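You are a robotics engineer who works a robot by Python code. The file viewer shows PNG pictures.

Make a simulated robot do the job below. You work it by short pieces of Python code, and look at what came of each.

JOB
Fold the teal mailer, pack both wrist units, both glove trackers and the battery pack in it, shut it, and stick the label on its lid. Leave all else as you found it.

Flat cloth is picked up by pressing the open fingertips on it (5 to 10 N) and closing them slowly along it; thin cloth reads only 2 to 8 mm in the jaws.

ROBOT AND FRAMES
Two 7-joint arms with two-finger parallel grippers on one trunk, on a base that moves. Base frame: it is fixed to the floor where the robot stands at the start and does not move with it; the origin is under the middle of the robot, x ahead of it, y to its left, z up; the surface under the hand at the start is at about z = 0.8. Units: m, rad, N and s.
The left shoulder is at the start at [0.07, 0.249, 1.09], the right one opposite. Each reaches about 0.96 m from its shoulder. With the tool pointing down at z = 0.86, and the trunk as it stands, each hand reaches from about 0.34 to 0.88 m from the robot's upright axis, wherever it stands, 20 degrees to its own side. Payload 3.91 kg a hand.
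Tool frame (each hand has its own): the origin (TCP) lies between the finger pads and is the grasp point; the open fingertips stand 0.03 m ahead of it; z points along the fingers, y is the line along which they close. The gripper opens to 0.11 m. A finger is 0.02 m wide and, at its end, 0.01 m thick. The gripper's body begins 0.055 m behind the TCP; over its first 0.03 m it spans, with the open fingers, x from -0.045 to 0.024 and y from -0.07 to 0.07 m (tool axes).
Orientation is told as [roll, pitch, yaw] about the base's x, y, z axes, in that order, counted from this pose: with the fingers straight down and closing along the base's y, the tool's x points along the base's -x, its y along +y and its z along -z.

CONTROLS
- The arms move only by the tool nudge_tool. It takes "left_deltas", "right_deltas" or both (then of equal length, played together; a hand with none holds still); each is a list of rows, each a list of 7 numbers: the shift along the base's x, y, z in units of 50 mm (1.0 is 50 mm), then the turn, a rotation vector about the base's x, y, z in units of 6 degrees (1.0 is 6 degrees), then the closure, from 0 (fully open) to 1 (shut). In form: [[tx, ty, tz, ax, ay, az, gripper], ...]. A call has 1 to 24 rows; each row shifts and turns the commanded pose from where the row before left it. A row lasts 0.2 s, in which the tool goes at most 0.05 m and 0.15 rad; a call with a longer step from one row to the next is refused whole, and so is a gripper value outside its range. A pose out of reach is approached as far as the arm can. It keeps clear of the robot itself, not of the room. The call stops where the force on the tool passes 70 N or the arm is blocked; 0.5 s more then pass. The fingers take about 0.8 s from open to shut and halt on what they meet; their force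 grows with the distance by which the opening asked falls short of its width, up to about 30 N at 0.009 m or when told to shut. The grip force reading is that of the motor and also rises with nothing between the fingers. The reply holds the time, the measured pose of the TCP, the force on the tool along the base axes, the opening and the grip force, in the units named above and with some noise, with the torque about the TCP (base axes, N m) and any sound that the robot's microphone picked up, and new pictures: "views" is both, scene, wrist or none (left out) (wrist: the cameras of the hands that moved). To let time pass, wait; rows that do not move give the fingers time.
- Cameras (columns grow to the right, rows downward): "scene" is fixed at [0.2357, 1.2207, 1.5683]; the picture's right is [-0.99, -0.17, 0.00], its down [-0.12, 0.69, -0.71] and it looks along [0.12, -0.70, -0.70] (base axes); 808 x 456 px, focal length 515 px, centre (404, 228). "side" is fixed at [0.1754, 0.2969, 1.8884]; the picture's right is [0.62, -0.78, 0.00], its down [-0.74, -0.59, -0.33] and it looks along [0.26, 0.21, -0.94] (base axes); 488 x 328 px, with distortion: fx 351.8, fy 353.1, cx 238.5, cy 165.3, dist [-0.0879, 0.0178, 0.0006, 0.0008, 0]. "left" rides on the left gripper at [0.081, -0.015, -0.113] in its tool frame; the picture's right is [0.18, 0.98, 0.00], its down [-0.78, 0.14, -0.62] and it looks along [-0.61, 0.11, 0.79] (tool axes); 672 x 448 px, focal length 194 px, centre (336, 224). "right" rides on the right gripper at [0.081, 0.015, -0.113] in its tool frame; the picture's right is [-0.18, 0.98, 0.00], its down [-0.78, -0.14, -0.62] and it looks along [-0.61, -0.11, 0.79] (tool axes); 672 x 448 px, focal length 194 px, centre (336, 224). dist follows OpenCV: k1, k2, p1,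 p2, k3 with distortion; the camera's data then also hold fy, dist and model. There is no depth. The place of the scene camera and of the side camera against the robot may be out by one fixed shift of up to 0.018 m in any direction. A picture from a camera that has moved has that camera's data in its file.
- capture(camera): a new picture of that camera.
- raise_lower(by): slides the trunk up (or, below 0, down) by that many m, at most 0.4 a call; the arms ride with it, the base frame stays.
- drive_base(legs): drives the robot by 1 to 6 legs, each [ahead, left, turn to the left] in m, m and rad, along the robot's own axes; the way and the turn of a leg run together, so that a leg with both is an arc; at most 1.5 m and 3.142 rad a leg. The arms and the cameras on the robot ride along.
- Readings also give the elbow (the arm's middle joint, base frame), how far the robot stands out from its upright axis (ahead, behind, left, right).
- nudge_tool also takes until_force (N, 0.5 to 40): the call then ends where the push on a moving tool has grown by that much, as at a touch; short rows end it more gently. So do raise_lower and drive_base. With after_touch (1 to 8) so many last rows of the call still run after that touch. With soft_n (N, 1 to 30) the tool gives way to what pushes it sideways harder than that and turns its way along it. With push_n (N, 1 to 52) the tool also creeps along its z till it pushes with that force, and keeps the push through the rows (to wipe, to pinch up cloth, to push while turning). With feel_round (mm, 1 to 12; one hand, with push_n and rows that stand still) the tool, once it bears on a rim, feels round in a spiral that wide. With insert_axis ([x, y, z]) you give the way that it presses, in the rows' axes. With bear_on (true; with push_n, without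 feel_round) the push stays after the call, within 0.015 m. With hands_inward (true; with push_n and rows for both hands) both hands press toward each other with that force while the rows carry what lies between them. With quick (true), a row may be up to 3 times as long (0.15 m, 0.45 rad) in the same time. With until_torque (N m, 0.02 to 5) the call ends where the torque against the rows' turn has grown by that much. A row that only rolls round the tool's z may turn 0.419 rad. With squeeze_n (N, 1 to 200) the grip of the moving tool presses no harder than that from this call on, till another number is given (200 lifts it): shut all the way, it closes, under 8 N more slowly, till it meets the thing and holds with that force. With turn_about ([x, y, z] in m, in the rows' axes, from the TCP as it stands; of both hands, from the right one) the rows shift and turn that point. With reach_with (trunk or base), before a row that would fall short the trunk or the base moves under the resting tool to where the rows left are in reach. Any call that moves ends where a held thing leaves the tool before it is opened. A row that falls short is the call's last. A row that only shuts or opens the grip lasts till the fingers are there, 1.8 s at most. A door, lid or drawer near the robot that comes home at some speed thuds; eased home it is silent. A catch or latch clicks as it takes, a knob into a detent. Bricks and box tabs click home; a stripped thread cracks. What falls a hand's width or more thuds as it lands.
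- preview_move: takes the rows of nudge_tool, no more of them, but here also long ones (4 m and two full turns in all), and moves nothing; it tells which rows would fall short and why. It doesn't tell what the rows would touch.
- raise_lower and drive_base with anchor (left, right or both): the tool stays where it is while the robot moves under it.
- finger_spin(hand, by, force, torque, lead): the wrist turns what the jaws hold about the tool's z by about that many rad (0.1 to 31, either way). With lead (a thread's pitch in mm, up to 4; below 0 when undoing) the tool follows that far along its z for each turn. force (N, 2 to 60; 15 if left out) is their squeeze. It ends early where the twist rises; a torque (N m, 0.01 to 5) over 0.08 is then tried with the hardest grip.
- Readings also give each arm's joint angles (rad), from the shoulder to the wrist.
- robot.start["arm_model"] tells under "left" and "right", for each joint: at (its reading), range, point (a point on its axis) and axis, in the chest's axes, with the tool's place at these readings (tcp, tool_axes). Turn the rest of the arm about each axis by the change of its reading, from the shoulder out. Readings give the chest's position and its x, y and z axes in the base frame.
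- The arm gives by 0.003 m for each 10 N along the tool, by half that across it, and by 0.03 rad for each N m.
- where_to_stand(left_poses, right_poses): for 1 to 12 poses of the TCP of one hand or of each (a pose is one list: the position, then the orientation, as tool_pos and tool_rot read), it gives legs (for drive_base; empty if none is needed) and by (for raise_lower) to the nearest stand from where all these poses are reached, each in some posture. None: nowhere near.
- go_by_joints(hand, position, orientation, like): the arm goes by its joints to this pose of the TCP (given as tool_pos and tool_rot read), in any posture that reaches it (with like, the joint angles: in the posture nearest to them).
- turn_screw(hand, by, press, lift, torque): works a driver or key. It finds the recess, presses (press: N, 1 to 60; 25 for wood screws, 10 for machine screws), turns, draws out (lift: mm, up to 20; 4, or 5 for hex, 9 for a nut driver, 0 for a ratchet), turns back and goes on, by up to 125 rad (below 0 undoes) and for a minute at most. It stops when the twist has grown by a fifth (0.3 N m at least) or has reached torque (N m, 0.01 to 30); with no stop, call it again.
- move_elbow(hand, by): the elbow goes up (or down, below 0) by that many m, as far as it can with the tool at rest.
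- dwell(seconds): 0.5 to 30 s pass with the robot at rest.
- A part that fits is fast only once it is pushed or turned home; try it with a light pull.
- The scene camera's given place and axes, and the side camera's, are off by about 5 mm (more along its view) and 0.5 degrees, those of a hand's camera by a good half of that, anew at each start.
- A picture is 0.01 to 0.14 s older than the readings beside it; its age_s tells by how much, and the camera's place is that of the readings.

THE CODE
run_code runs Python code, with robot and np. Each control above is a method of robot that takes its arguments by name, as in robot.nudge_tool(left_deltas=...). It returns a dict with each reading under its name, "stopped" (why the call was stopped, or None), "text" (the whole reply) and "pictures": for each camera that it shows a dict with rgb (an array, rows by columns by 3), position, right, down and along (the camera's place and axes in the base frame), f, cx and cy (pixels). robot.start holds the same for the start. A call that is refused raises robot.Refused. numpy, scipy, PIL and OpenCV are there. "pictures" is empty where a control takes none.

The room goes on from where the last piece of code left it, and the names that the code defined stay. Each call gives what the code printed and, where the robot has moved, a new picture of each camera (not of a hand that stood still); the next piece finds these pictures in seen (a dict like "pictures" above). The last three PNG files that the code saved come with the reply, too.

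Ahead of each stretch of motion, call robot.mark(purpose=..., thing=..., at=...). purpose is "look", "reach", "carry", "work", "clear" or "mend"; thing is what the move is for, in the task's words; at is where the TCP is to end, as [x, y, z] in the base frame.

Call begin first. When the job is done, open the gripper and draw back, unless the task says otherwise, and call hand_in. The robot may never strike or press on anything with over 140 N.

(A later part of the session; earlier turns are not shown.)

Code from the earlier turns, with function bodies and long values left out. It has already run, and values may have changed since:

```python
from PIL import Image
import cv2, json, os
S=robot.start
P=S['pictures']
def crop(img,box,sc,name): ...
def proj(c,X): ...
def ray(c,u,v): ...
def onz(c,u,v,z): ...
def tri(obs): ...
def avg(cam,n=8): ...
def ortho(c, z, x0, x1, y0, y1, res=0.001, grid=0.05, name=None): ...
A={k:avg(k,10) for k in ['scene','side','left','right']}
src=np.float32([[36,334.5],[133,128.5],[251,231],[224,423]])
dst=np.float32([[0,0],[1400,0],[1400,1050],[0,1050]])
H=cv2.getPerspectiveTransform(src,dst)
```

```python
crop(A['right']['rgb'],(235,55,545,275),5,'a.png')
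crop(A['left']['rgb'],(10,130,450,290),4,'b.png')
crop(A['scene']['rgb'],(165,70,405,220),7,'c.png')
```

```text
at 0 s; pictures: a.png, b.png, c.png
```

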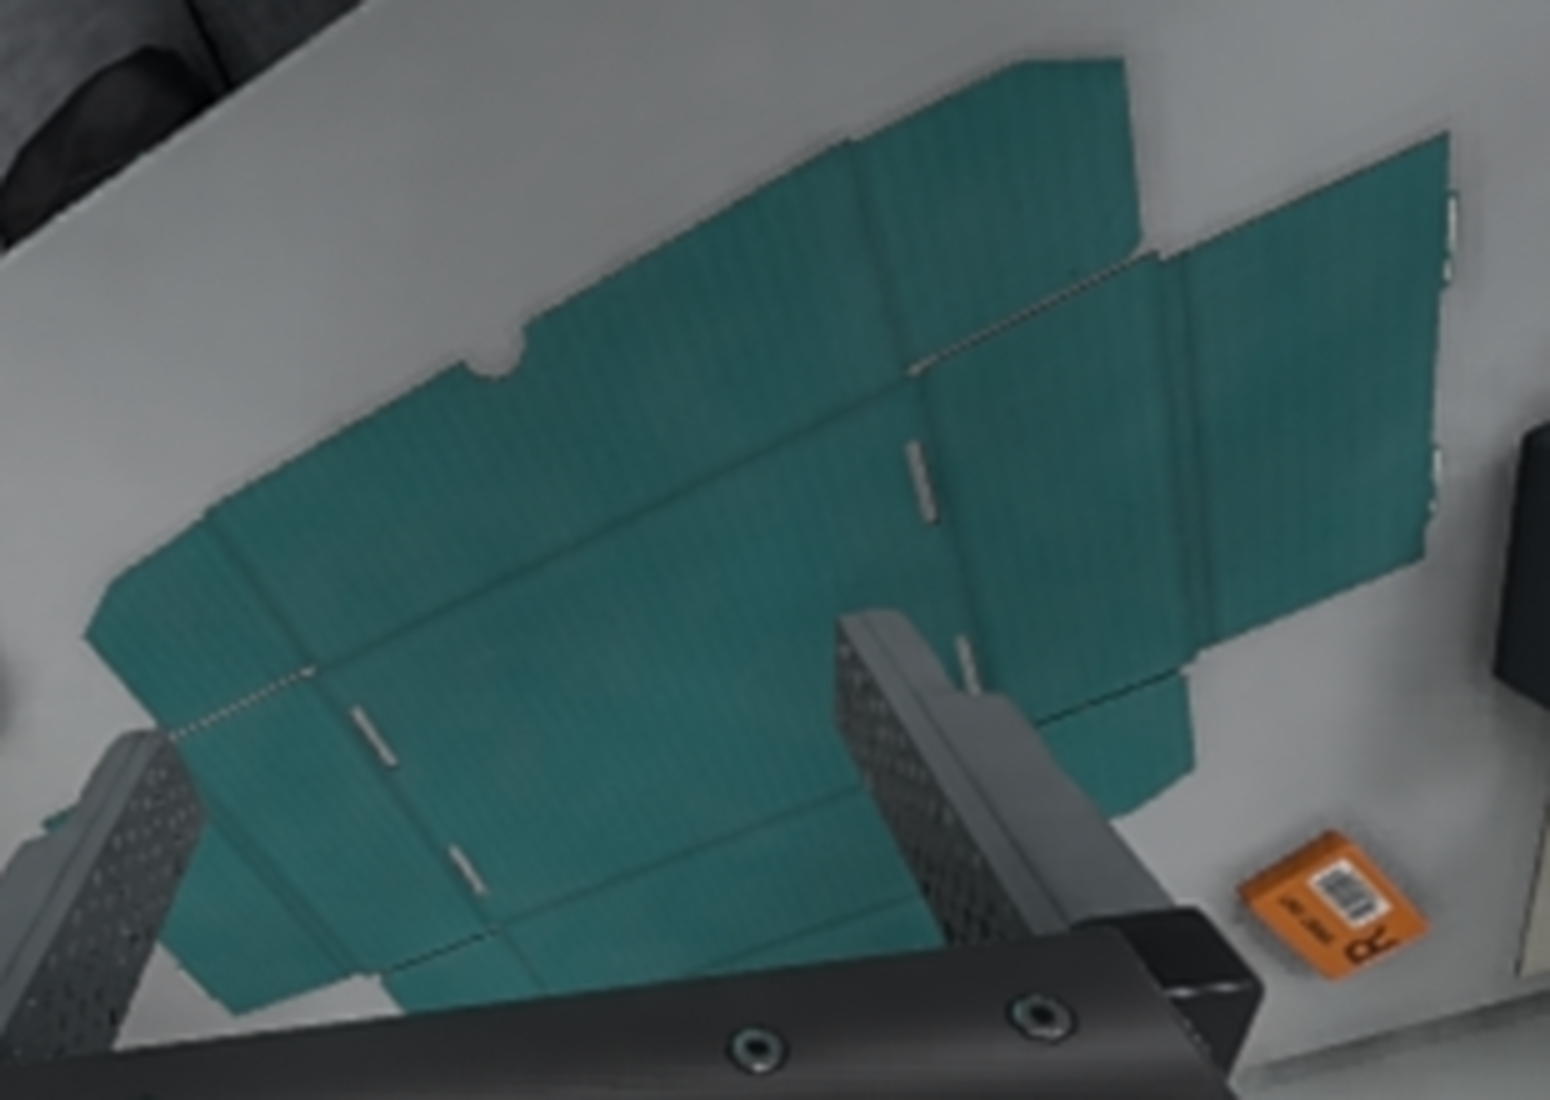

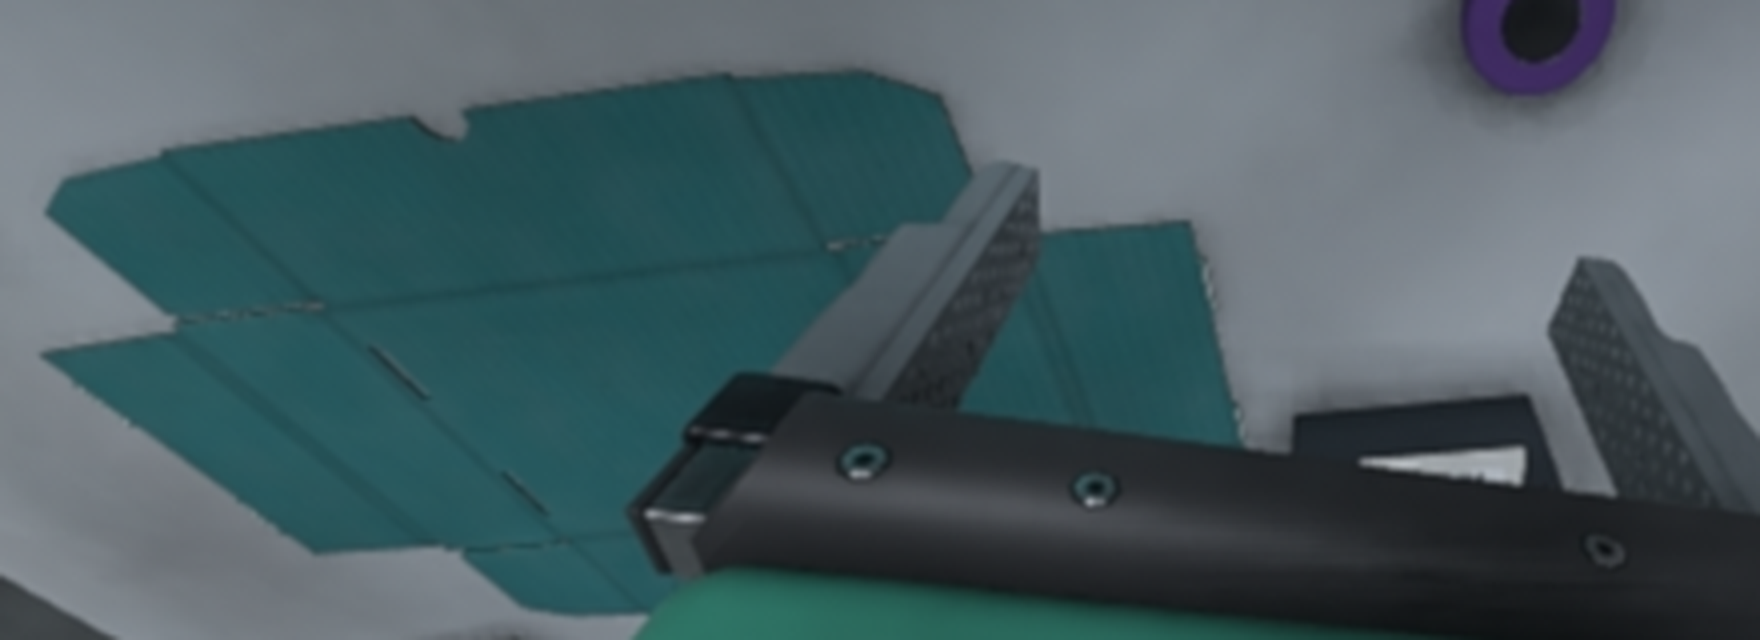

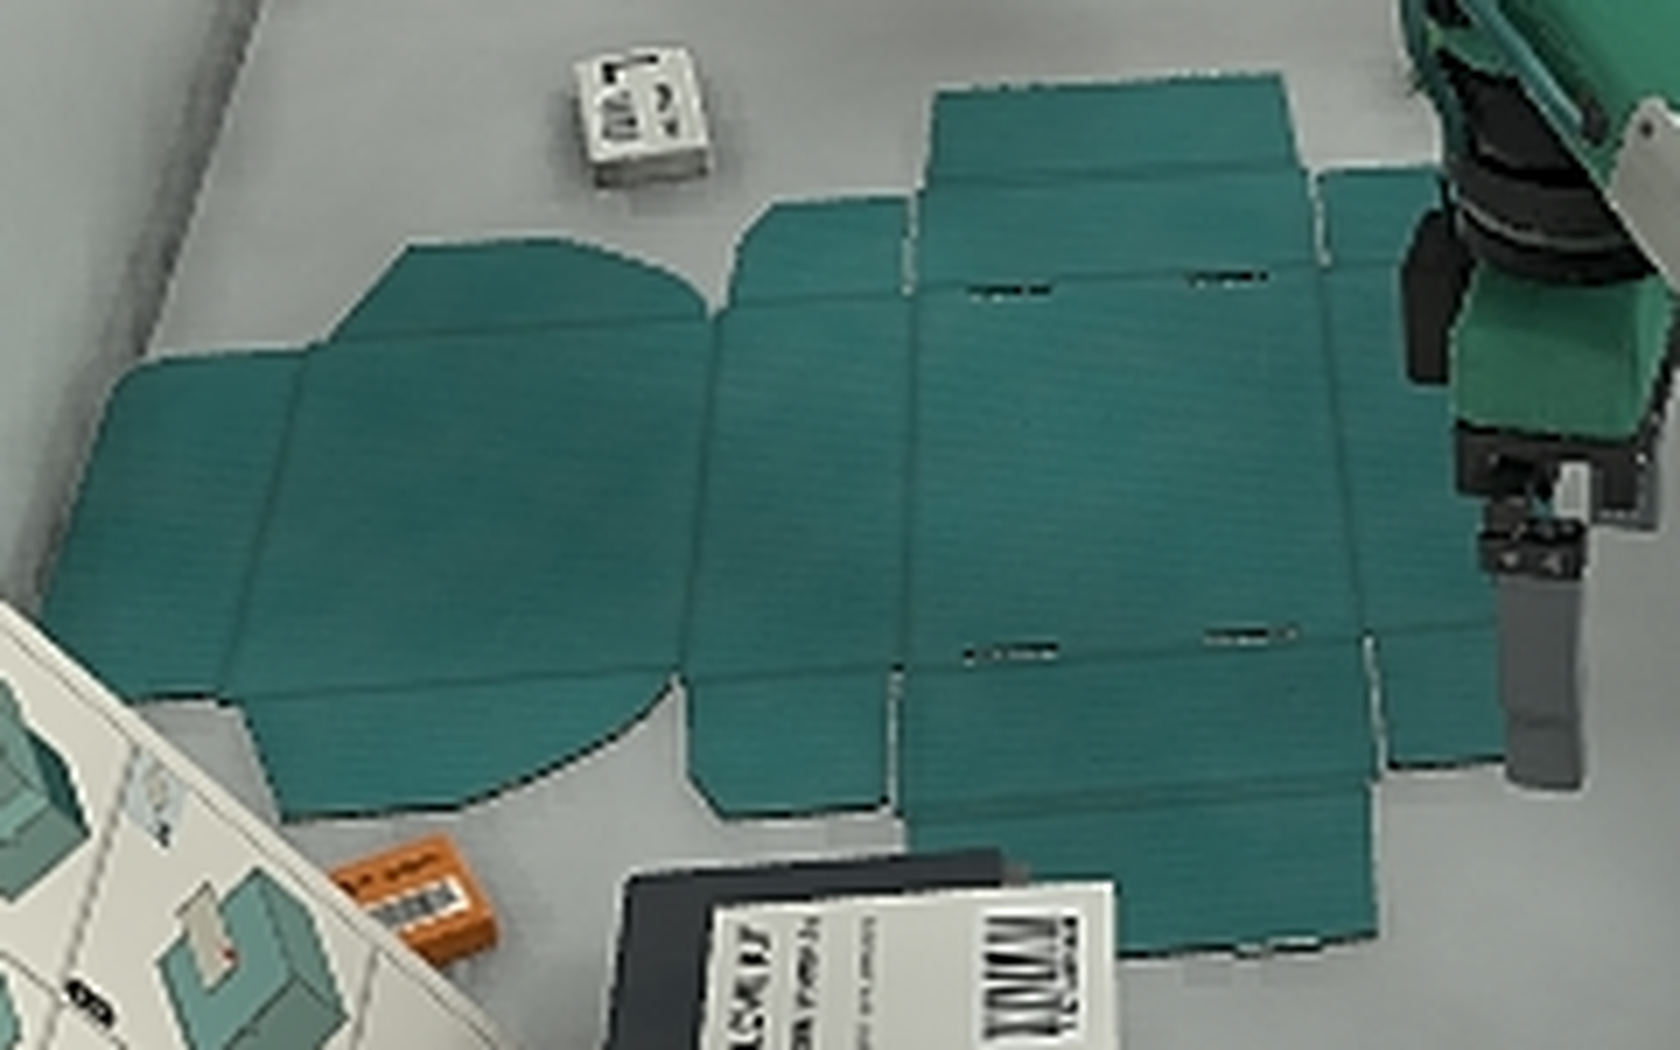

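```python
R_={'FL':(915,371),'FR':(313,671),'BR':(497,931),'LIf':(1448,130),'LIb':(1423,557),'RIb':(238,1015),'RIf':(44,825),'FWl':(850,138),'FWr':(205,513),'eFL':(1123,58),'eFR':(85,636),'nL':(527,325),'nR':(463,361),'eBL':(1195,768),'LOf':(1158,252),'LOb':(1197,660)}
L_={'FL':(828,246),'FR':(325,306),'BR':(570,540),'LIf':(1190,220),'RIf':(41,354),'RIb':(316,553),'FWl':(728,72),'FWr':(162,150),'eFL':(940,95),'eFR':(45,213),'nL':(468,108),'nR':(412,116)}
S_={'FL':(1368,635),'FR':(1325,266),'BR':(908,295),'BL':(897,665),'LIf':(1379,940),'RIf':(1282,72),'RIb':(934,92),'eBL':(720,818),'LOf':(1380,772),'lidBL':(678,672),'lidBR':(714,318),'lidFL':(232,700),'lidFR':(315,346)}
obs={}
for nm,D,o,s in [('right',R_,(235,55),5),('left',L_,(10,130),4),('scene',S_,(165,70),7)]:
    for k,(u,v) in D.items(): obs.setdefault(k,[]).append((nm,o[0]+u/s,o[1]+v/s))
np.set_printoptions(precision=4,suppress=True,linewidth=160)
for k,o in obs.items():
    oo=[(A[n],u,v) for n,u,v in o if n!='scene']
    print(k,[ (n,onz(A[n],u,v,0.802)[:2].round(4).tolist()) for n,u,v in o], tri(oo)[0] if len(oo)>1 else '')
```

```text
FL [('right', [0.509, 0.2362]), ('left', [0.5041, 0.2369]), ('scene', [0.5104, 0.2374])] [0.5077 0.2359 0.7999]
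FR [('right', [0.5815, 0.0023]), ('left', [0.577, 0.0075]), ('scene', [0.582, 0.0046])] [0.5829 0.0004 0.7968]
BR [('right', [0.7374, 0.0499]), ('left', [0.731, 0.0539]), ('scene', [0.7387, 0.0528])] [0.7389 0.0488 0.7982]
LIf [('right', [0.4695, 0.3866]), ('left', [0.4641, 0.3877]), ('scene', [0.4708, 0.3927])] [0.4683 0.3881 0.7982]
LIb [('right', [0.61, 0.4305])] 
RIb [('right', [0.7734, -0.0992]), ('left', [0.7707, -0.0976]), ('scene', [0.7783, -0.1024])] [ 0.7735 -0.0998  0.8009]
RIf [('right', [0.6353, -0.1428]), ('left', [0.6315, -0.1406]), ('scene', [0.6366, -0.1438])] [ 0.6351 -0.1443  0.8001]
FWl [('right', [0.4399, 0.2122]), ('left', [0.4349, 0.2142])] [0.4383 0.2124 0.7986]
FWr [('right', [0.512, -0.0176]), ('left', [0.5069, -0.0134])] [ 0.5117 -0.0198  0.7974]
eFL [('right', [0.4349, 0.2884]), ('left', [0.4295, 0.2905])] [0.4332 0.2894 0.798 ]
eFR [('right', [0.5503, -0.0828]), ('left', [0.5467, -0.0806])] [ 0.5499 -0.0844  0.7996]
nL [('right', [0.472, 0.1094]), ('left', [0.4669, 0.1132])] [0.4711 0.1088 0.7973]
nR [('right', [0.4788, 0.0864]), ('left', [0.4742, 0.0906])] [0.4784 0.0856 0.7971]
eBL [('right', [0.696, 0.3695]), ('scene', [0.6988, 0.3702])] 
LOf [('right', [0.4871, 0.3091]), ('scene', [0.4893, 0.3105])] 
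LOb [('right', [0.6405, 0.3572])] 
BL [('scene', [0.6674, 0.2814])] 
lidBL [('scene', [0.7408, 0.2978])] 
lidBR [('scene', [0.8081, 0.0814])] 
lidFL [('scene', [0.8858, 0.3382])] 
lidFR [('scene', [0.953, 0.1261])]
at 0 s; pictures: none, as the robot has not moved
```

```python
a=ortho(A['right'],0.0,-0.3,1.0,-0.8,0.9,0.0025,0.1)
b=ortho(A['left'],0.0,-0.3,1.0,-0.8,0.9,0.0025,0.1)
c=ortho(A['side'],0.0,-0.3,1.0,-0.8,0.9,0.0025,0.1)
d=ortho(A['scene'],0.0,-0.3,1.0,-0.8,0.9,0.0025,0.1)
Image.fromarray(np.clip(np.vstack([np.hstack([a,b]),np.hstack([c,d])])*1.5,0,255).astype(np.uint8)).save('a.png')
from scipy.spatial.transform import Rotation as Rot
class Fr:
    def __init__(s,x,y,z,deg):
        s.o=np.array([x,y,z],float); s.deg=deg; s.R=Rot.from_euler('z',deg,degrees=True).as_matrix()
    def w(s,p): return np.asarray(p,float)@s.R.T+s.o
    def b(s,p): return (np.asarray(p,float)-s.o)@s.R
B=Fr(0.623,0.143,0.799,17.3)
def orthoB(c,w,u0,u1,v0,v1,res=0.0005,grid=0.02,name=None,F=None):
    F=F or B
    c2=dict(c); c2['position']=F.b(c['position'])
    for k in ['right','down','along']: c2[k]=c[k]@F.R
    return ortho(c2,w,u0,u1,v0,v1,res,grid,name)
orthoB(A['scene'],0.003,-0.2,0.42,-0.36,0.4,0.0005,0.04,'b.png')
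orthoB(A['right'],0.003,-0.2,0.2,-0.36,0.4,0.0005,0.04,'c.png')
```

```text
at 0 s; pictures: a.png, b.png, c.png
```

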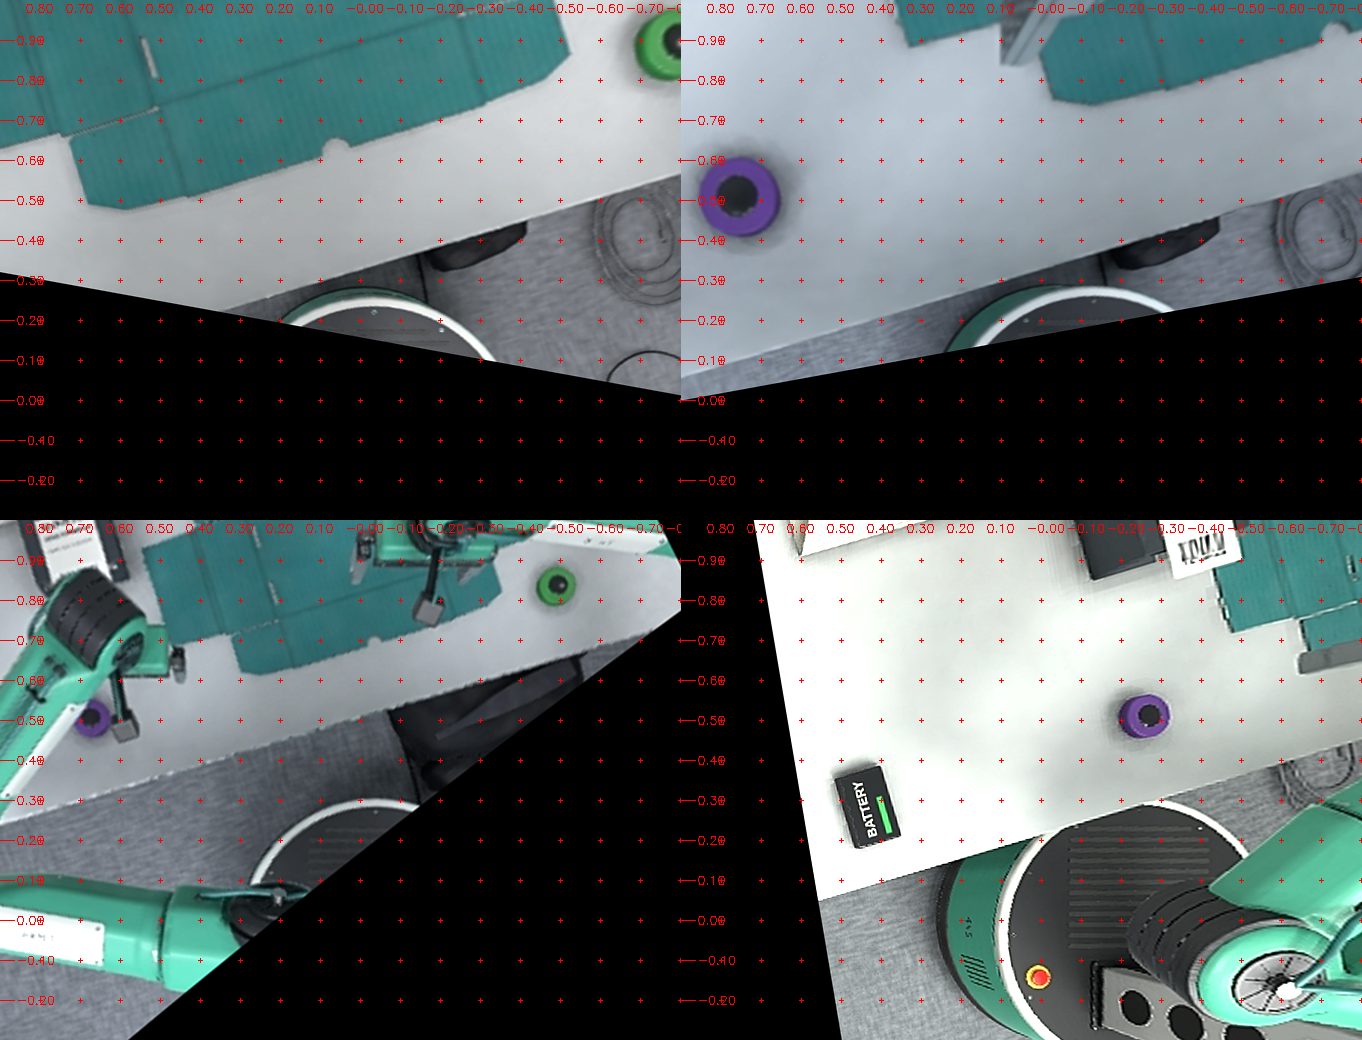

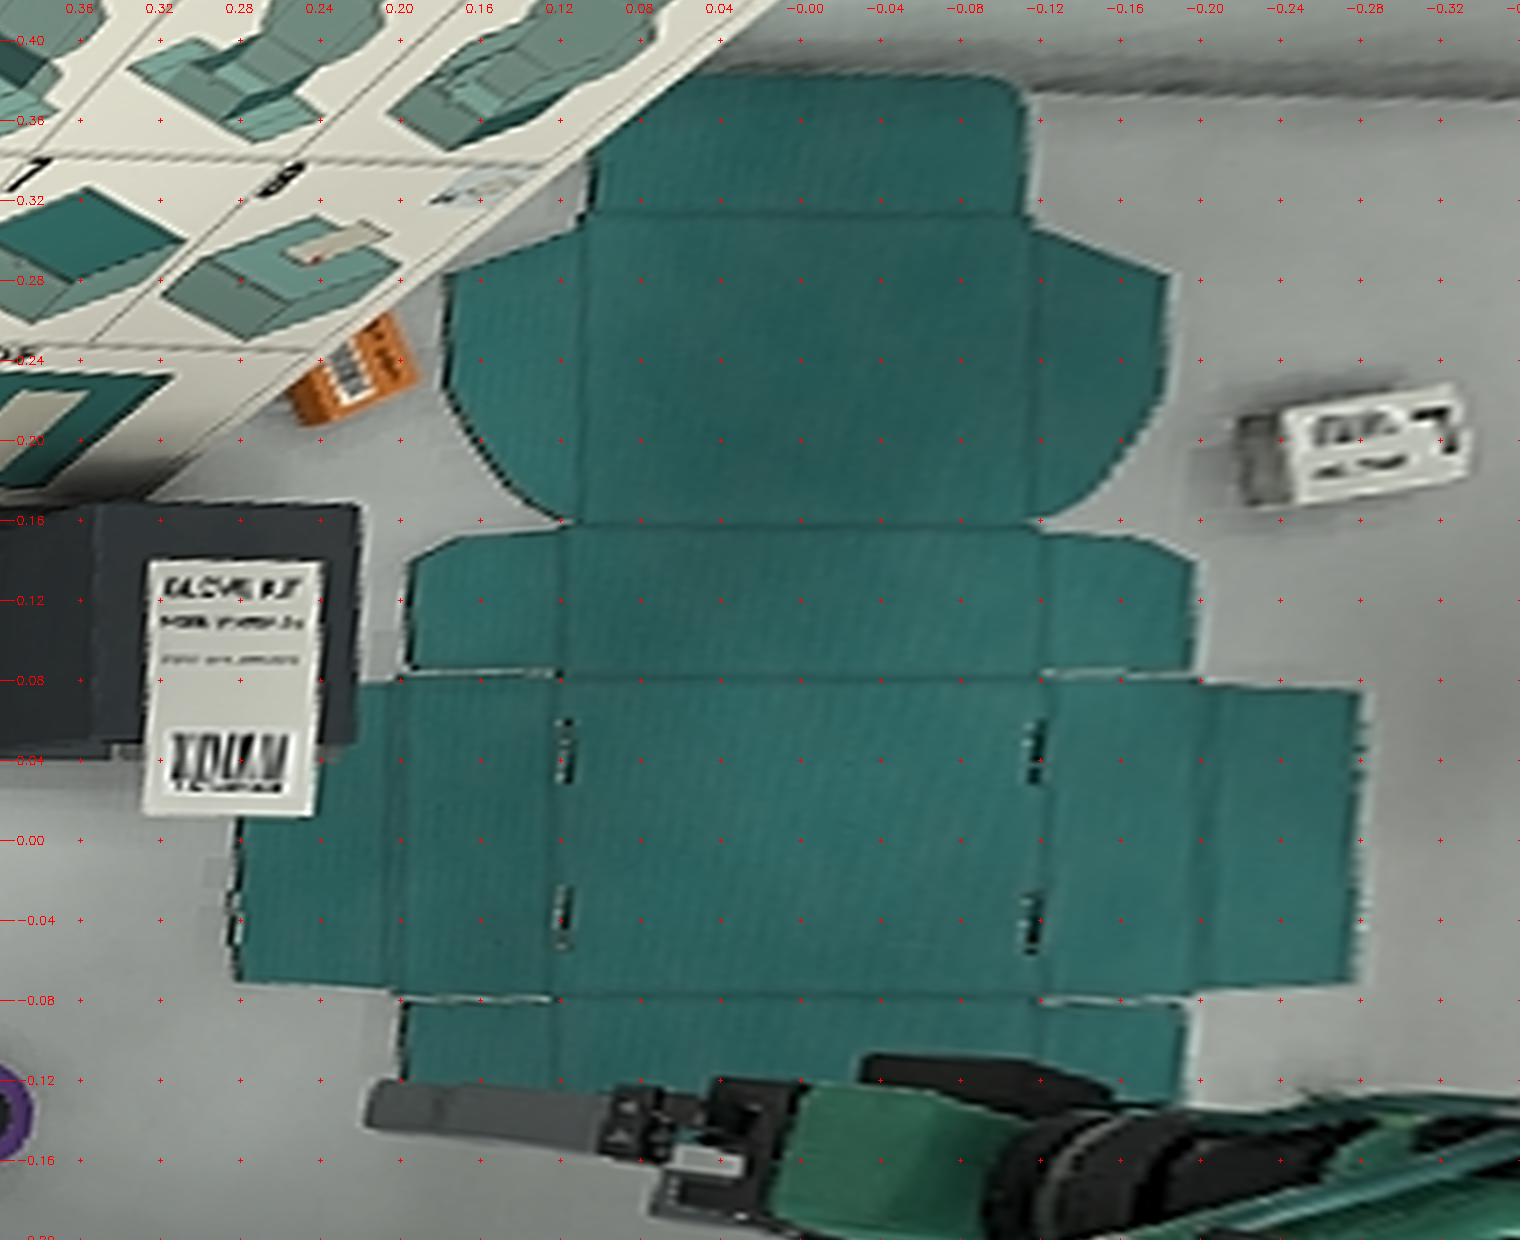

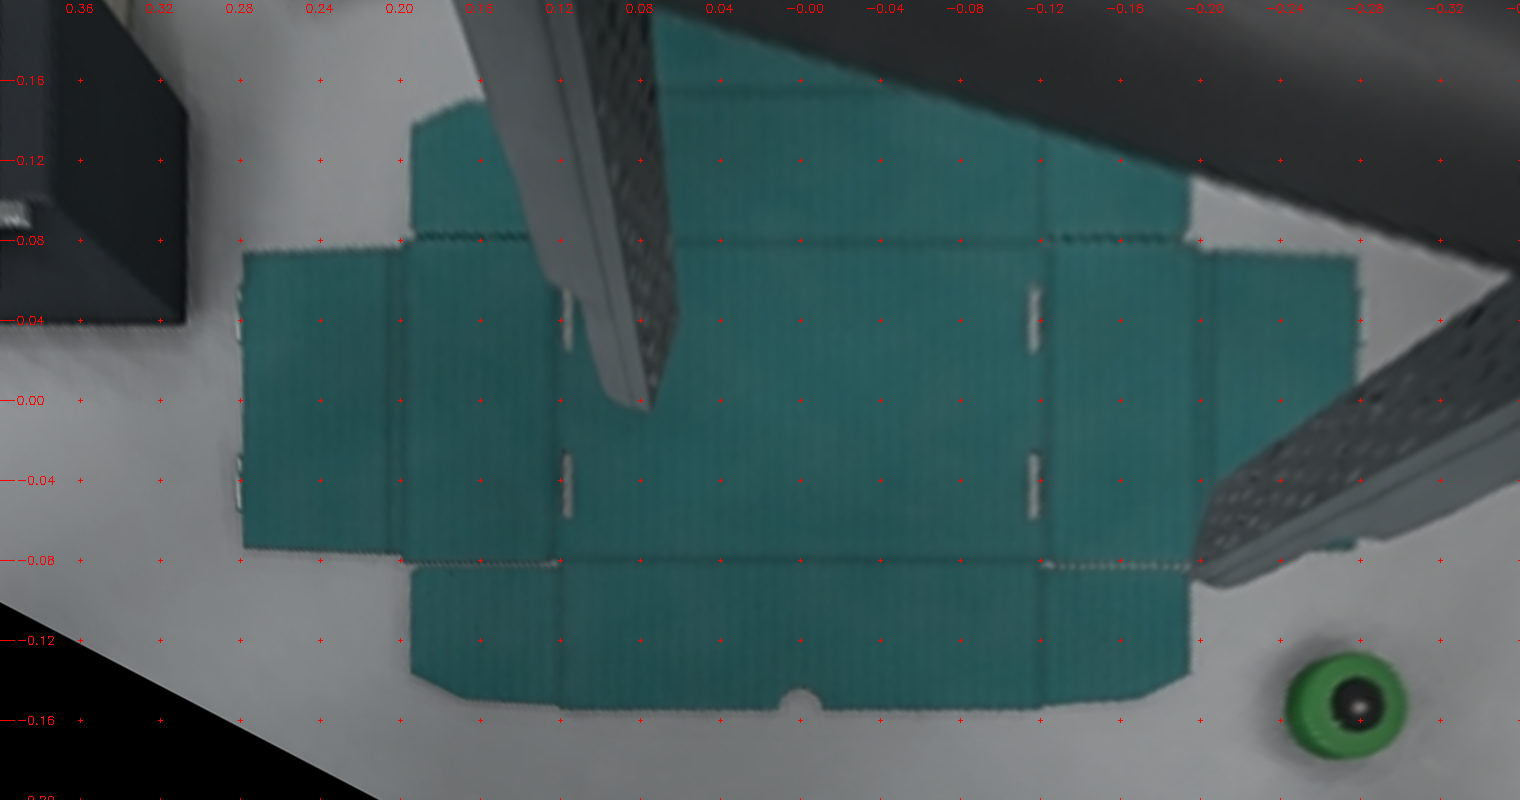

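```python
R0=np.diag([-1.,1,-1])
def rx(d): return Rot.from_euler('x',d,degrees=True).as_matrix()
def ry(d): return Rot.from_euler('y',d,degrees=True).as_matrix()
def rz(d): return Rot.from_euler('z',d,degrees=True).as_matrix()
def Rof(e): return Rot.from_euler('xyz',e).as_matrix()@R0
def eul(R): return Rot.from_matrix(R@R0).as_euler('xyz')
last=S
def meas(h,r=None):
    r=r or last
    return np.array(r[h+'_tool_pos'],float),Rof(r[h+'_tool_rot'])
def show(r,hands=('left','right')):
    global last
    last={**last,**r}
    print('t',r.get('time'),'stopped:',r['stopped'])
    for h in hands:
        if h+'_tool_pos' not in r: continue
        p,R=meas(h,r); tip=B.b(p+0.03*R[:,2])
        print(' ',h,'tip',tip,'rpy',np.degrees(eul(B.R.T@R)).round(1),'F',(np.array(r[h+'_ft_force'])@B.R).round(1),'T',(np.array(r[h+'_wrist_torque'])@B.R).round(2),'w',r[h+'_gripper_width'],r[h+'_gripper_force'],'q',np.round(r[h+'_joint angles'],2))
    for l in r['text'].split('\n'):
        if not l.startswith(('left_','right_','time','trunk travel','robot x','stands out','chest')): print('  >',l)
robot.mark(purpose='reach',thing='teal mailer',at=[0.33,0.55,0.984])
th=np.radians(17.3)
r=robot.drive_base(legs=[[0.08,0.008,th]])
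show(r); print(r['text'])
```

```text
t 2.0 stopped: None
  left tip [-0.1674  0.4693  0.155 ] rpy [0.  0.  0.1] F [-0.3 -0.6 -0.2] T [0.03 0.   0.01] w 0.1099 0.0 q [ 0.55  1.4  -0.2   2.24  1.68 -1.95  0.75]
  right tip [-0.0676  0.1446  0.216 ] rpy [-0.1  0.2  0.2] F [ 0.3  0.7 -1.3] T [-0.03 -0.05  0.  ] w 0.1099 0.0 q [ 1.66  0.07 -1.29  1.61 -1.46  1.85 -1.57]
time: 2.0
left_tool_pos: [0.3236, 0.5413, 0.984]
left_tool_rot: [0.0, 0.0, 0.303]
left_ft_force: [-0.1, -0.7, -0.2]
left_wrist_torque: [0.03, 0.01, 0.01]
left_gripper_width: 0.1099
left_gripper_force: 0.0
left_joint angles: [0.553, 1.4, -0.197, 2.239, 1.682, -1.946, 0.754]
left_elbow: [0.0026, 0.6699, 1.0394]
right_tool_pos: [0.5155, 0.261, 1.045]
right_tool_rot: [-0.002, 0.003, 0.305]
right_ft_force: [0.1, 0.8, -1.3]
right_wrist_torque: [-0.01, -0.06, 0.0]
right_gripper_width: 0.1099
right_gripper_force: 0.0
right_joint angles: [1.665, 0.066, -1.29, 1.609, -1.463, 1.852, -1.569]
right_elbow: [0.5997, -0.0871, 1.1328]
trunk travel left (down, up): [-0.525, 0.415]
robot x, y, heading: [0.0757, 0.0165, 0.301]
stands out: [0.545, 0.29, 0.726, 0.32]
chest position: [0.08, 0.0214, 1.0886]
chest axes: [[0.9541, 0.2994, -0.003], [-0.2994, 0.9541, -0.0019], [0.0023, 0.0027, 1.0]]
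at 2 s; pictures: scene, right, left, side
```

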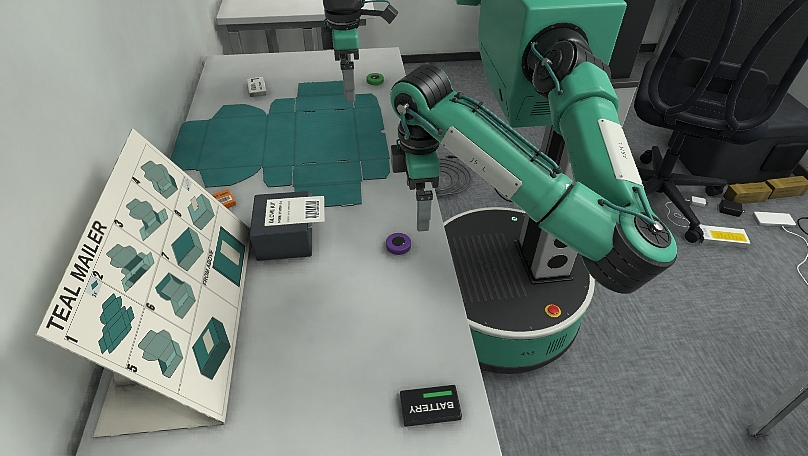

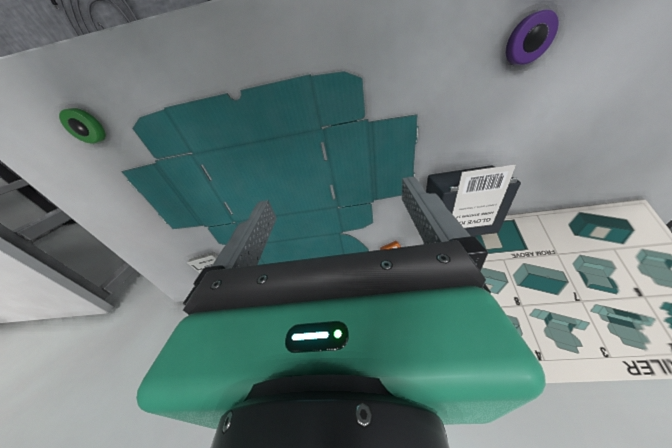

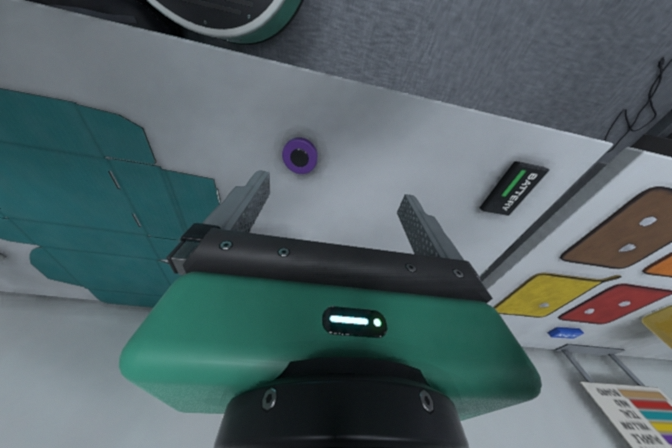

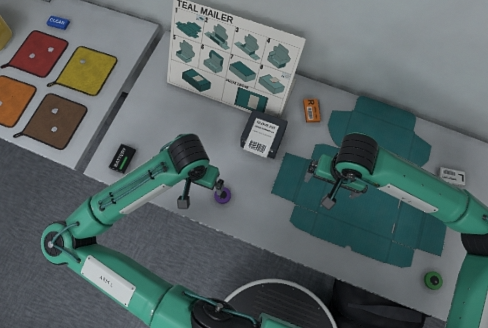

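```python
from scipy.spatial.transform import Slerp
cmd={}; grip={'left':0.,'right':0.}
def sync(h,r=None):
    p,R=meas(h,r); cmd[h]=(p,R)
def tipB(h):
    p,R=cmd[h]; return B.b(p+0.03*R[:,2]),B.R.T@R
def T(yaw=0,fwd=0,out=0):
    # tool rotation in box frame: yaw first; fwd>0: fingers point away from robot; out>0: body leans to -v (fingers point +v)
    return rx(out)@ry(-fwd)@rz(yaw)@R0
def toW(tip,R):
    Rw=B.R@R; return B.w(tip)-0.03*Rw[:,2],Rw
def seg(a,b,n=None,step=0.035,ang=0.13,ease=False):
    (p0,Ra,g0),(p1,Rb,g1)=a,b
    p0=np.array(p0,float);p1=np.array(p1,float)
    rv=Rot.from_matrix(Rb@Ra.T).as_rotvec()
    if n is None: n=max(1,int(np.ceil(max((np.linalg.norm(p1-p0)+0.03*np.linalg.norm(rv))/step,np.linalg.norm(rv)/ang)-1e-6)))
    out=[]
    for i in range(1,n+1):
        s=i/n
        out.append((p0+(p1-p0)*s,Rot.from_rotvec(rv*s).as_matrix()@Ra,g0+(g1-g0)*s))
    return out
def here(h): return (*tipB(h),grip[h])
def via(h,pts,start=None,**k):
    a=start or here(h); out=[]
    for b in pts:
        kk=dict(k)
        if len(b)==4: kk['n']=b[3]; b=b[:3]
        out+=seg(a,b,**kk); a=b
    return out
def spline(h,pts,n=None,start=None,step=0.04,ang=0.135):
    # smooth path through way points, even pace, n rows
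    from scipy.interpolate import PchipInterpolator
    W=[start or here(h)]+list(pts)
    d=[0]
    for a,b in zip(W[:-1],W[1:]):
        an=Rot.from_matrix(b[1]@a[1].T).magnitude()
        d.append(d[-1]+max((np.linalg.norm(np.array(b[0])-np.array(a[0]))+0.03*an)/step,an/ang,1e-3))
    d=np.array(d); n=max(n or 0,int(np.ceil(d[-1]*1.05)))
    s=np.linspace(0,d[-1],n+1)[1:]; s[-1]=d[-1]
    Pp=PchipInterpolator(d,np.array([w[0] for w in W],float))(s)
    Rr=Slerp(d,Rot.from_matrix([w[1] for w in W]))(s).as_matrix()
    G=np.interp(s,d,[w[2] for w in W])
    return list(zip(Pp,Rr,G))
def rows(h,poses):
    p,R=cmd[h]; out=[]
    for tip,Rb,g in poses:
        p2,R2=toW(tip,Rb)
        out.append([*((p2-p)/0.05),*(Rot.from_matrix(R2@R.T).as_rotvec()/np.radians(6)),float(np.clip(g,0,1))]); p,R=p2,R2
    return [[float(x) for x in r_] for r_ in out],(p,R)
def go(left=None,right=None,preview=False,quiet=False,**kw):
    H={h:list(p) for h,p in (('left',left),('right',right)) if p is not None}
    n=max(len(p) for p in H.values())
    for h in H: H[h]+=[H[h][-1]]*(n-len(H[h]))
    if preview:
        sv=dict(cmd)
        r=robot.preview_move(**{h+'_deltas':rows(h,H[h] if n<=24 else [H[h][int(i)] for i in np.linspace(0,n-1,24)])[0] for h in H}); print(n,'rows;',r['text']); return r
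    k=int(np.ceil(n/24)); m=int(np.ceil(n/k))
    for i in range(0,n,m):
        a={};e={}
        for h in H: a[h+'_deltas'],e[h]=rows(h,H[h][i:i+m])
        r=robot.nudge_tool(**a,**kw)
        for h in H: cmd[h]=e[h]; grip[h]=a[h+'_deltas'][-1][6]
        if not quiet or r['stopped']: show(r,tuple(H))
        else: last.update(r)
        if r['stopped'] or 'push_n' in kw or 'soft_n' in kw:
            for h in H: sync(h,r)
        if r['stopped']: break
    return r
def mark(p,t,tip): robot.mark(purpose=p,thing=t,at=[float(x) for x in B.w(np.array(tip)+[0,0,0.03])])
def G(w): return float(np.clip(1-w/0.11,0,1))
sync('left');sync('right')
Rp=spline('right',[((-0.15,-0.06,0.09),T(),0.8),((-0.174,-0.098,0.015),T(),1)],n=14)
Lp=spline('left',[((-0.07,0.17,0.11),T(),0),((-0.015,0.052,0.018),T(),0)],n=14)
print(len(Rp),len(Lp))
go(Lp,Rp,preview=True)
mark('reach','teal mailer',(-0.174,-0.098,0.015))
r=go(Lp,Rp)
```

```text
14 14
14 rows; every row is in reach
t 5.9 stopped: None
  left tip [-0.0169  0.0527  0.0191] rpy [0.  0.1 0.2] F [-0.4 -0.2  0.8] T [0.02 0.02 0.  ] w 0.1099 0.0 q [ 1.38  0.34 -1.47  1.73  1.4  -1.64  1.38]
  right tip [-0.1751 -0.0983  0.0157] rpy [ 0.2 -0.1 -0.2] F [ 0.5 -0.6  0.1] T [ 0.02 -0.01  0.03] w 0.0 23.6 q [ 1.47  0.77 -1.64  2.37 -1.73  1.52 -1.53]
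  > left joints allow a turn about the tool's z of: [4.363, -1.745]
  > right joints allow a turn about the tool's z of: [4.538, -1.396]
at 6 s; pictures: scene, right, left, side
```

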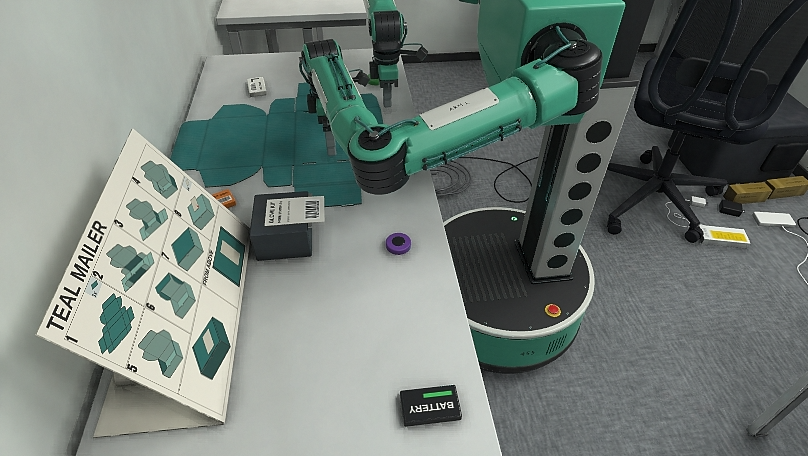

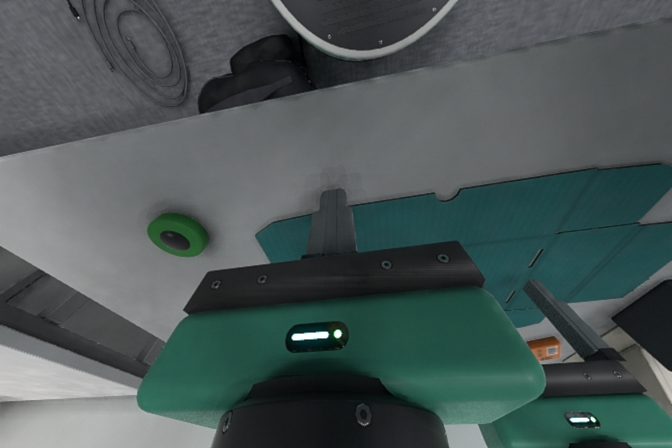

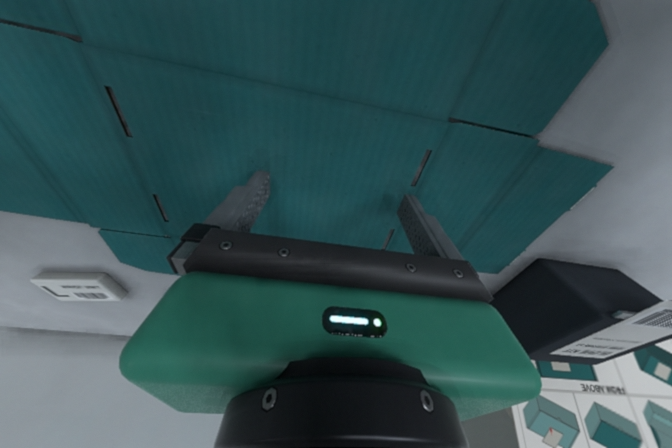

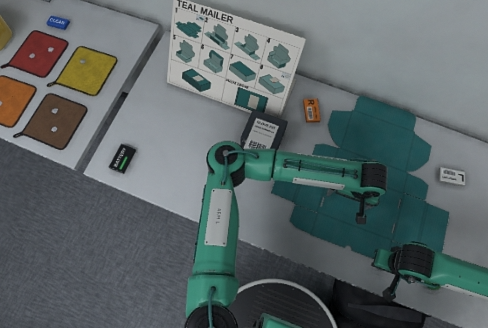

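```python
print(B.b(last['left_elbow']),B.b(last['right_elbow']),last['chest position'])
def hinge(o,ax,deg):
    M=np.eye(4); R=Rot.from_rotvec(np.array(ax,float)*np.radians(deg)).as_matrix(); M[:3,:3]=R; M[:3,3]=np.array(o)-R@np.array(o); return M
HZ=0.002
def model(a):
    g=lambda k:a.get(k,0.)
    Pn={}
    def add(n,M,pts): 
        X=np.array([[u,v,HZ,1] for u,v in pts]); Pn[n]=(X@M.T)[:,:3]
    I=np.eye(4)
    add('floor',I,[(-.08,-.123),(-.08,.123),(.08,.123),(.08,-.123)])
    F=hinge((-.08,0,HZ),(0,1,0),g('F')); add('F',F,[(-.08,-.12),(-.154,-.12),(-.154,-.011),(-.144,0),(-.154,.011),(-.154,.12),(-.08,.12)])
    K=hinge((.08,0,HZ),(0,-1,0),g('B')); add('B',K,[(.08,-.12),(.155,-.12),(.155,.12),(.08,.12)])
    L=K@hinge((.155,0,HZ),(0,-1,0),g('lid')); add('lid',L,[(.155,-.113),(.311,-.113),(.311,.113),(.155,.113)])
    Tk=L@hinge((.311,0,HZ),(0,-1,0),g('tuck')); add('tuck',Tk,[(.311,-.11),(.368,-.109),(.382,-.094),(.382,.094),(.368,.109),(.311,.11)])
    for s,n in ((1,'L'),(-1,'R')):
        ax=(s,0,0)
        add('eF'+n,F@hinge((0,s*.12,HZ),ax,g('eF'+n)),[(-.083,s*.12),(-.083,s*.195),(-.136,s*.195),(-.149,s*.168),(-.152,s*.12)])
        add('eB'+n,K@hinge((0,s*.12,HZ),ax,g('eB'+n)),[(.083,s*.12),(.083,s*.195),(.137,s*.195),(.150,s*.168),(.153,s*.12)])
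        add('d'+n,L@hinge((0,s*.113,HZ),ax,g('d'+n)),[(.158,s*.113),(.166,s*.135),(.182,s*.152),(.21,s*.173),(.232,s*.181),(.281,s*.181),(.305,s*.113)])
        O=hinge((0,s*.123,HZ),ax,g('o'+n)); add('o'+n,O,[(-.08,s*.123),(-.08,s*.1975),(.08,s*.1975),(.08,s*.123)])
        St=O@hinge((0,s*.1975,HZ),ax,g('i'+n)/2); In=St@hinge((0,s*.2045,HZ),ax,g('i'+n)/2)
        add('i'+n,In,[(-.0765,s*.2045),(-.073,s*.278),(.073,s*.278),(.0765,s*.2045)])
        for t in (1,-1): add('s%s%d'%(n,t),I,[(t*.027,s*.1145),(t*.058,s*.1145),(t*.058,s*.1185),(t*.027,s*.1185)])
    return Pn
def overlay(c,a,name=None,sc=2,box=None,F=None,only=None,pts=None):
    F=F or B
    im=cv2.resize(c['rgb'],None,fx=sc,fy=sc,interpolation=cv2.INTER_CUBIC)
    im=(255*(im/255.)**0.7).astype(np.uint8)
    for n,X in model(a).items():
        if only and n not in only: continue
        for i in range(len(X)):
            Q=F.w(np.linspace(X[i],X[(i+1)%len(X)],9)); Q=Q[(Q-c['position'])@c['along']>0.02]
            if len(Q)>1: cv2.polylines(im,[np.clip(proj(c,Q)*sc*16-8,-1e6,1e6).astype(np.int32)],False,(255,60,0),1,cv2.LINE_AA,4)
    for p in (pts if pts is not None else []):
        q=proj(c,F.w(p))[0]*sc; cv2.circle(im,(int(q[0]),int(q[1])),3,(255,255,0),1)
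    if box: im=im[box[1]*sc:box[3]*sc,box[0]*sc:box[2]*sc]
    if name: Image.fromarray(im).save(name)
    return im
def tips(h):
    p,R=meas(h); w=last[h+'_gripper_width']/2
    return [B.b(p+R@np.array([x,s*y,0.03])) for x in(.01,-.01) for s in(1,-1) for y in (w,w+.01)]
C1={k:avg(k,4) for k in ['left','right']}
overlay(C1['left'],{},'a.png',2,pts=tips('left'));overlay(C1['right'],{},'b.png',3,(200,130,672,360),pts=tips('right')+tips('left'))
```

```text
[-0.1109  0.41    0.2216] [-0.1873 -0.4683  0.2602] [0.0794, 0.0189, 1.0879]
at 6 s; pictures: a.png, b.png
```

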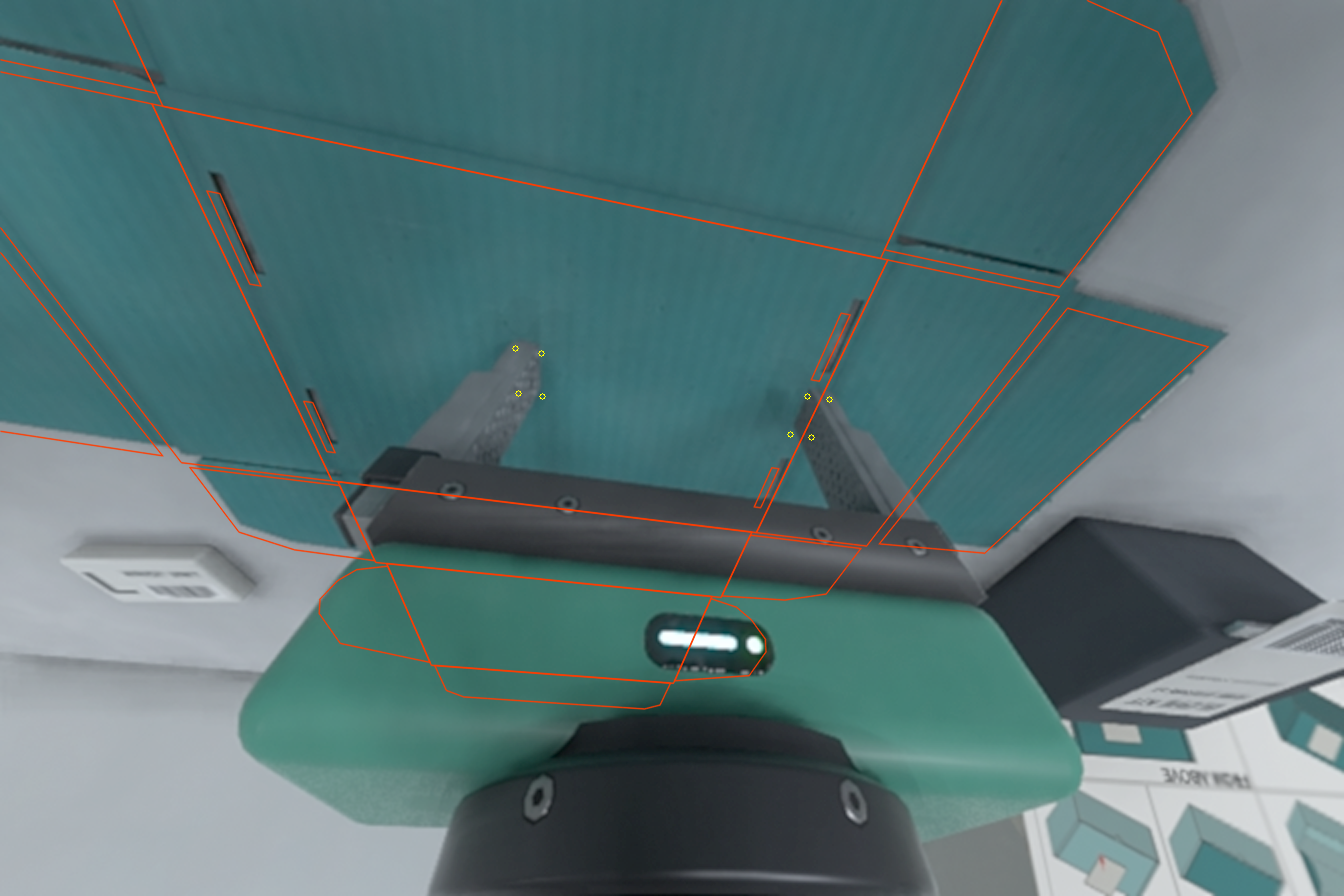

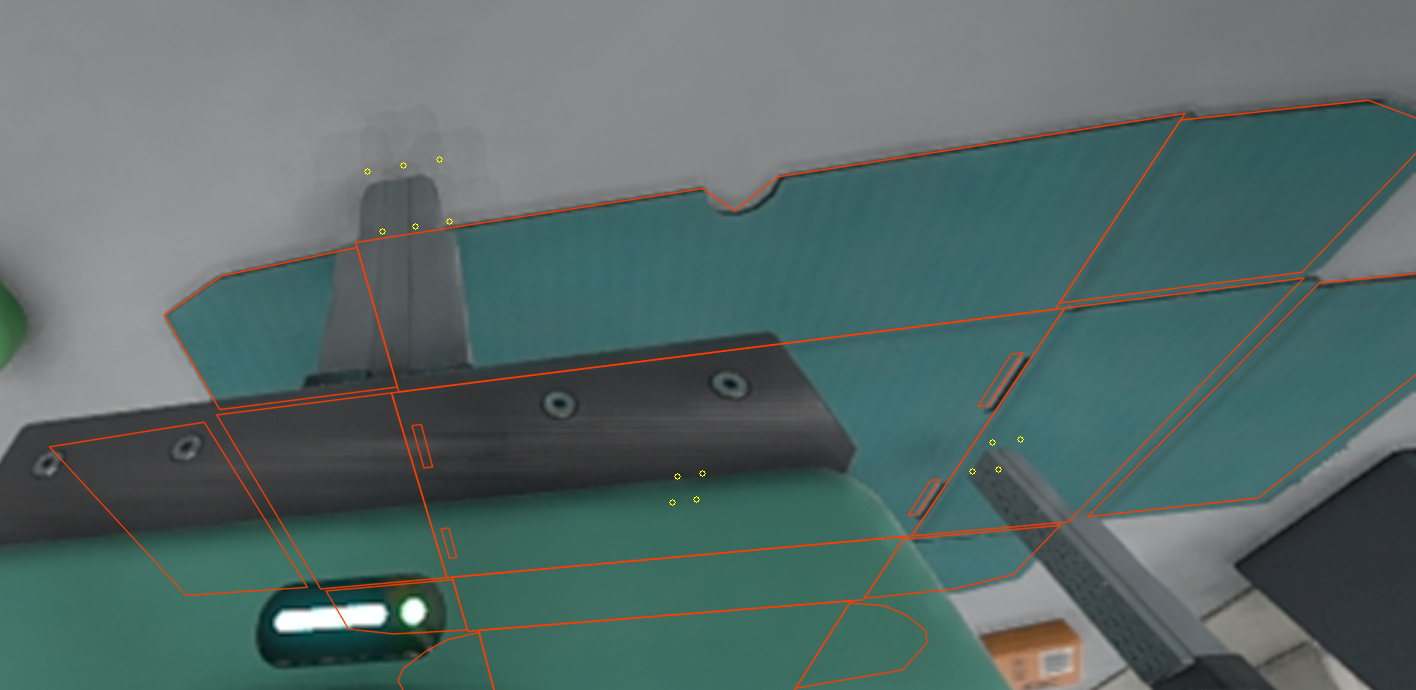

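```python
mark('work','teal mailer',(-0.015,0.052,0.002))
r=go(left=via('left',[((-0.015,0.052,-0.006),T(),0,6)]),until_force=3)
r=go(left=[here('left')]*3,push_n=25,bear_on=True)
mark('reach','teal mailer front wall',(-0.174,-0.098,0.0))
r=go(right=via('right',[((-0.174,-0.098,-0.006),T(),1,6)]),until_force=2.5)
show(r)
```

```text
t 7.6 stopped: stopped in row 6 (left hand): the force on the tool changed by as much as was asked; the commanded pose now lies on the row's line, as far along as the tool got
  left tip [-0.0163  0.0513  0.0049] rpy [0.  0.1 0.2] F [0.1 0.5 0.3] T [ 0.01 -0.03 -0.01] w 0.1099 0.0 q [ 1.36  0.34 -1.48  1.72  1.38 -1.62  1.37]
  > left joints allow a turn about the tool's z of: [4.363, -1.745]
  > stopped in row 6 (left hand): the force on the tool changed by as much as was asked; the commanded pose now lies on the row's line, as far along as the tool got
t 8.3 stopped: None
  left tip [-0.0163  0.0512  0.0047] rpy [ 0.  -0.2  0.2] F [-1.   4.1 23.9] T [ 0.18  0.06 -0.02] w 0.1099 0.1 q [ 1.36  0.34 -1.48  1.72  1.37 -1.62  1.37]
  > left joints allow a turn about the tool's z of: [4.363, -1.745]
t 10.1 stopped: stopped in row 6 (right hand): the force on the tool changed by as much as was asked; the commanded pose now lies on the row's line, as far along as the tool got
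  right tip [-0.1768 -0.0992 -0.0001] rpy [ 0.1 -0.1 -0.1] F [ 0.4 -0.1  2.1] T [0.02 0.02 0.  ] w 0.0 23.4 q [ 1.44  0.77 -1.66  2.35 -1.77  1.51 -1.54]
  > right joints allow a turn about the tool's z of: [4.712, -1.396]
  > stopped in row 6 (right hand): the force on the tool changed by as much as was asked; the commanded pose now lies on the row's line, as far along as the tool got
t 10.1 stopped: stopped in row 6 (right hand): the force on the tool changed by as much as was asked; the commanded pose now lies on the row's line, as far along as the tool got
  left tip [-0.0163  0.0512  0.0046] rpy [ 0.  -0.2  0.2] F [-3.1  4.5 25.7] T [ 0.1   0.04 -0.01] w 0.1099 0.2 q [ 1.36  0.34 -1.48  1.72  1.37 -1.62  1.36]
  right tip [-0.1768 -0.0992 -0.0001] rpy [ 0.1 -0.1 -0.1] F [ 0.4 -0.1  2.1] T [0.02 0.02 0.  ] w 0.0 23.4 q [ 1.44  0.77 -1.66  2.35 -1.77  1.51 -1.54]
  > right joints allow a turn about the tool's z of: [4.712, -1.396]
  > stopped in row 6 (right hand): the force on the tool changed by as much as was asked; the commanded pose now lies on the row's line, as far along as the tool got
at 10 s; pictures: scene, right, left, side
```

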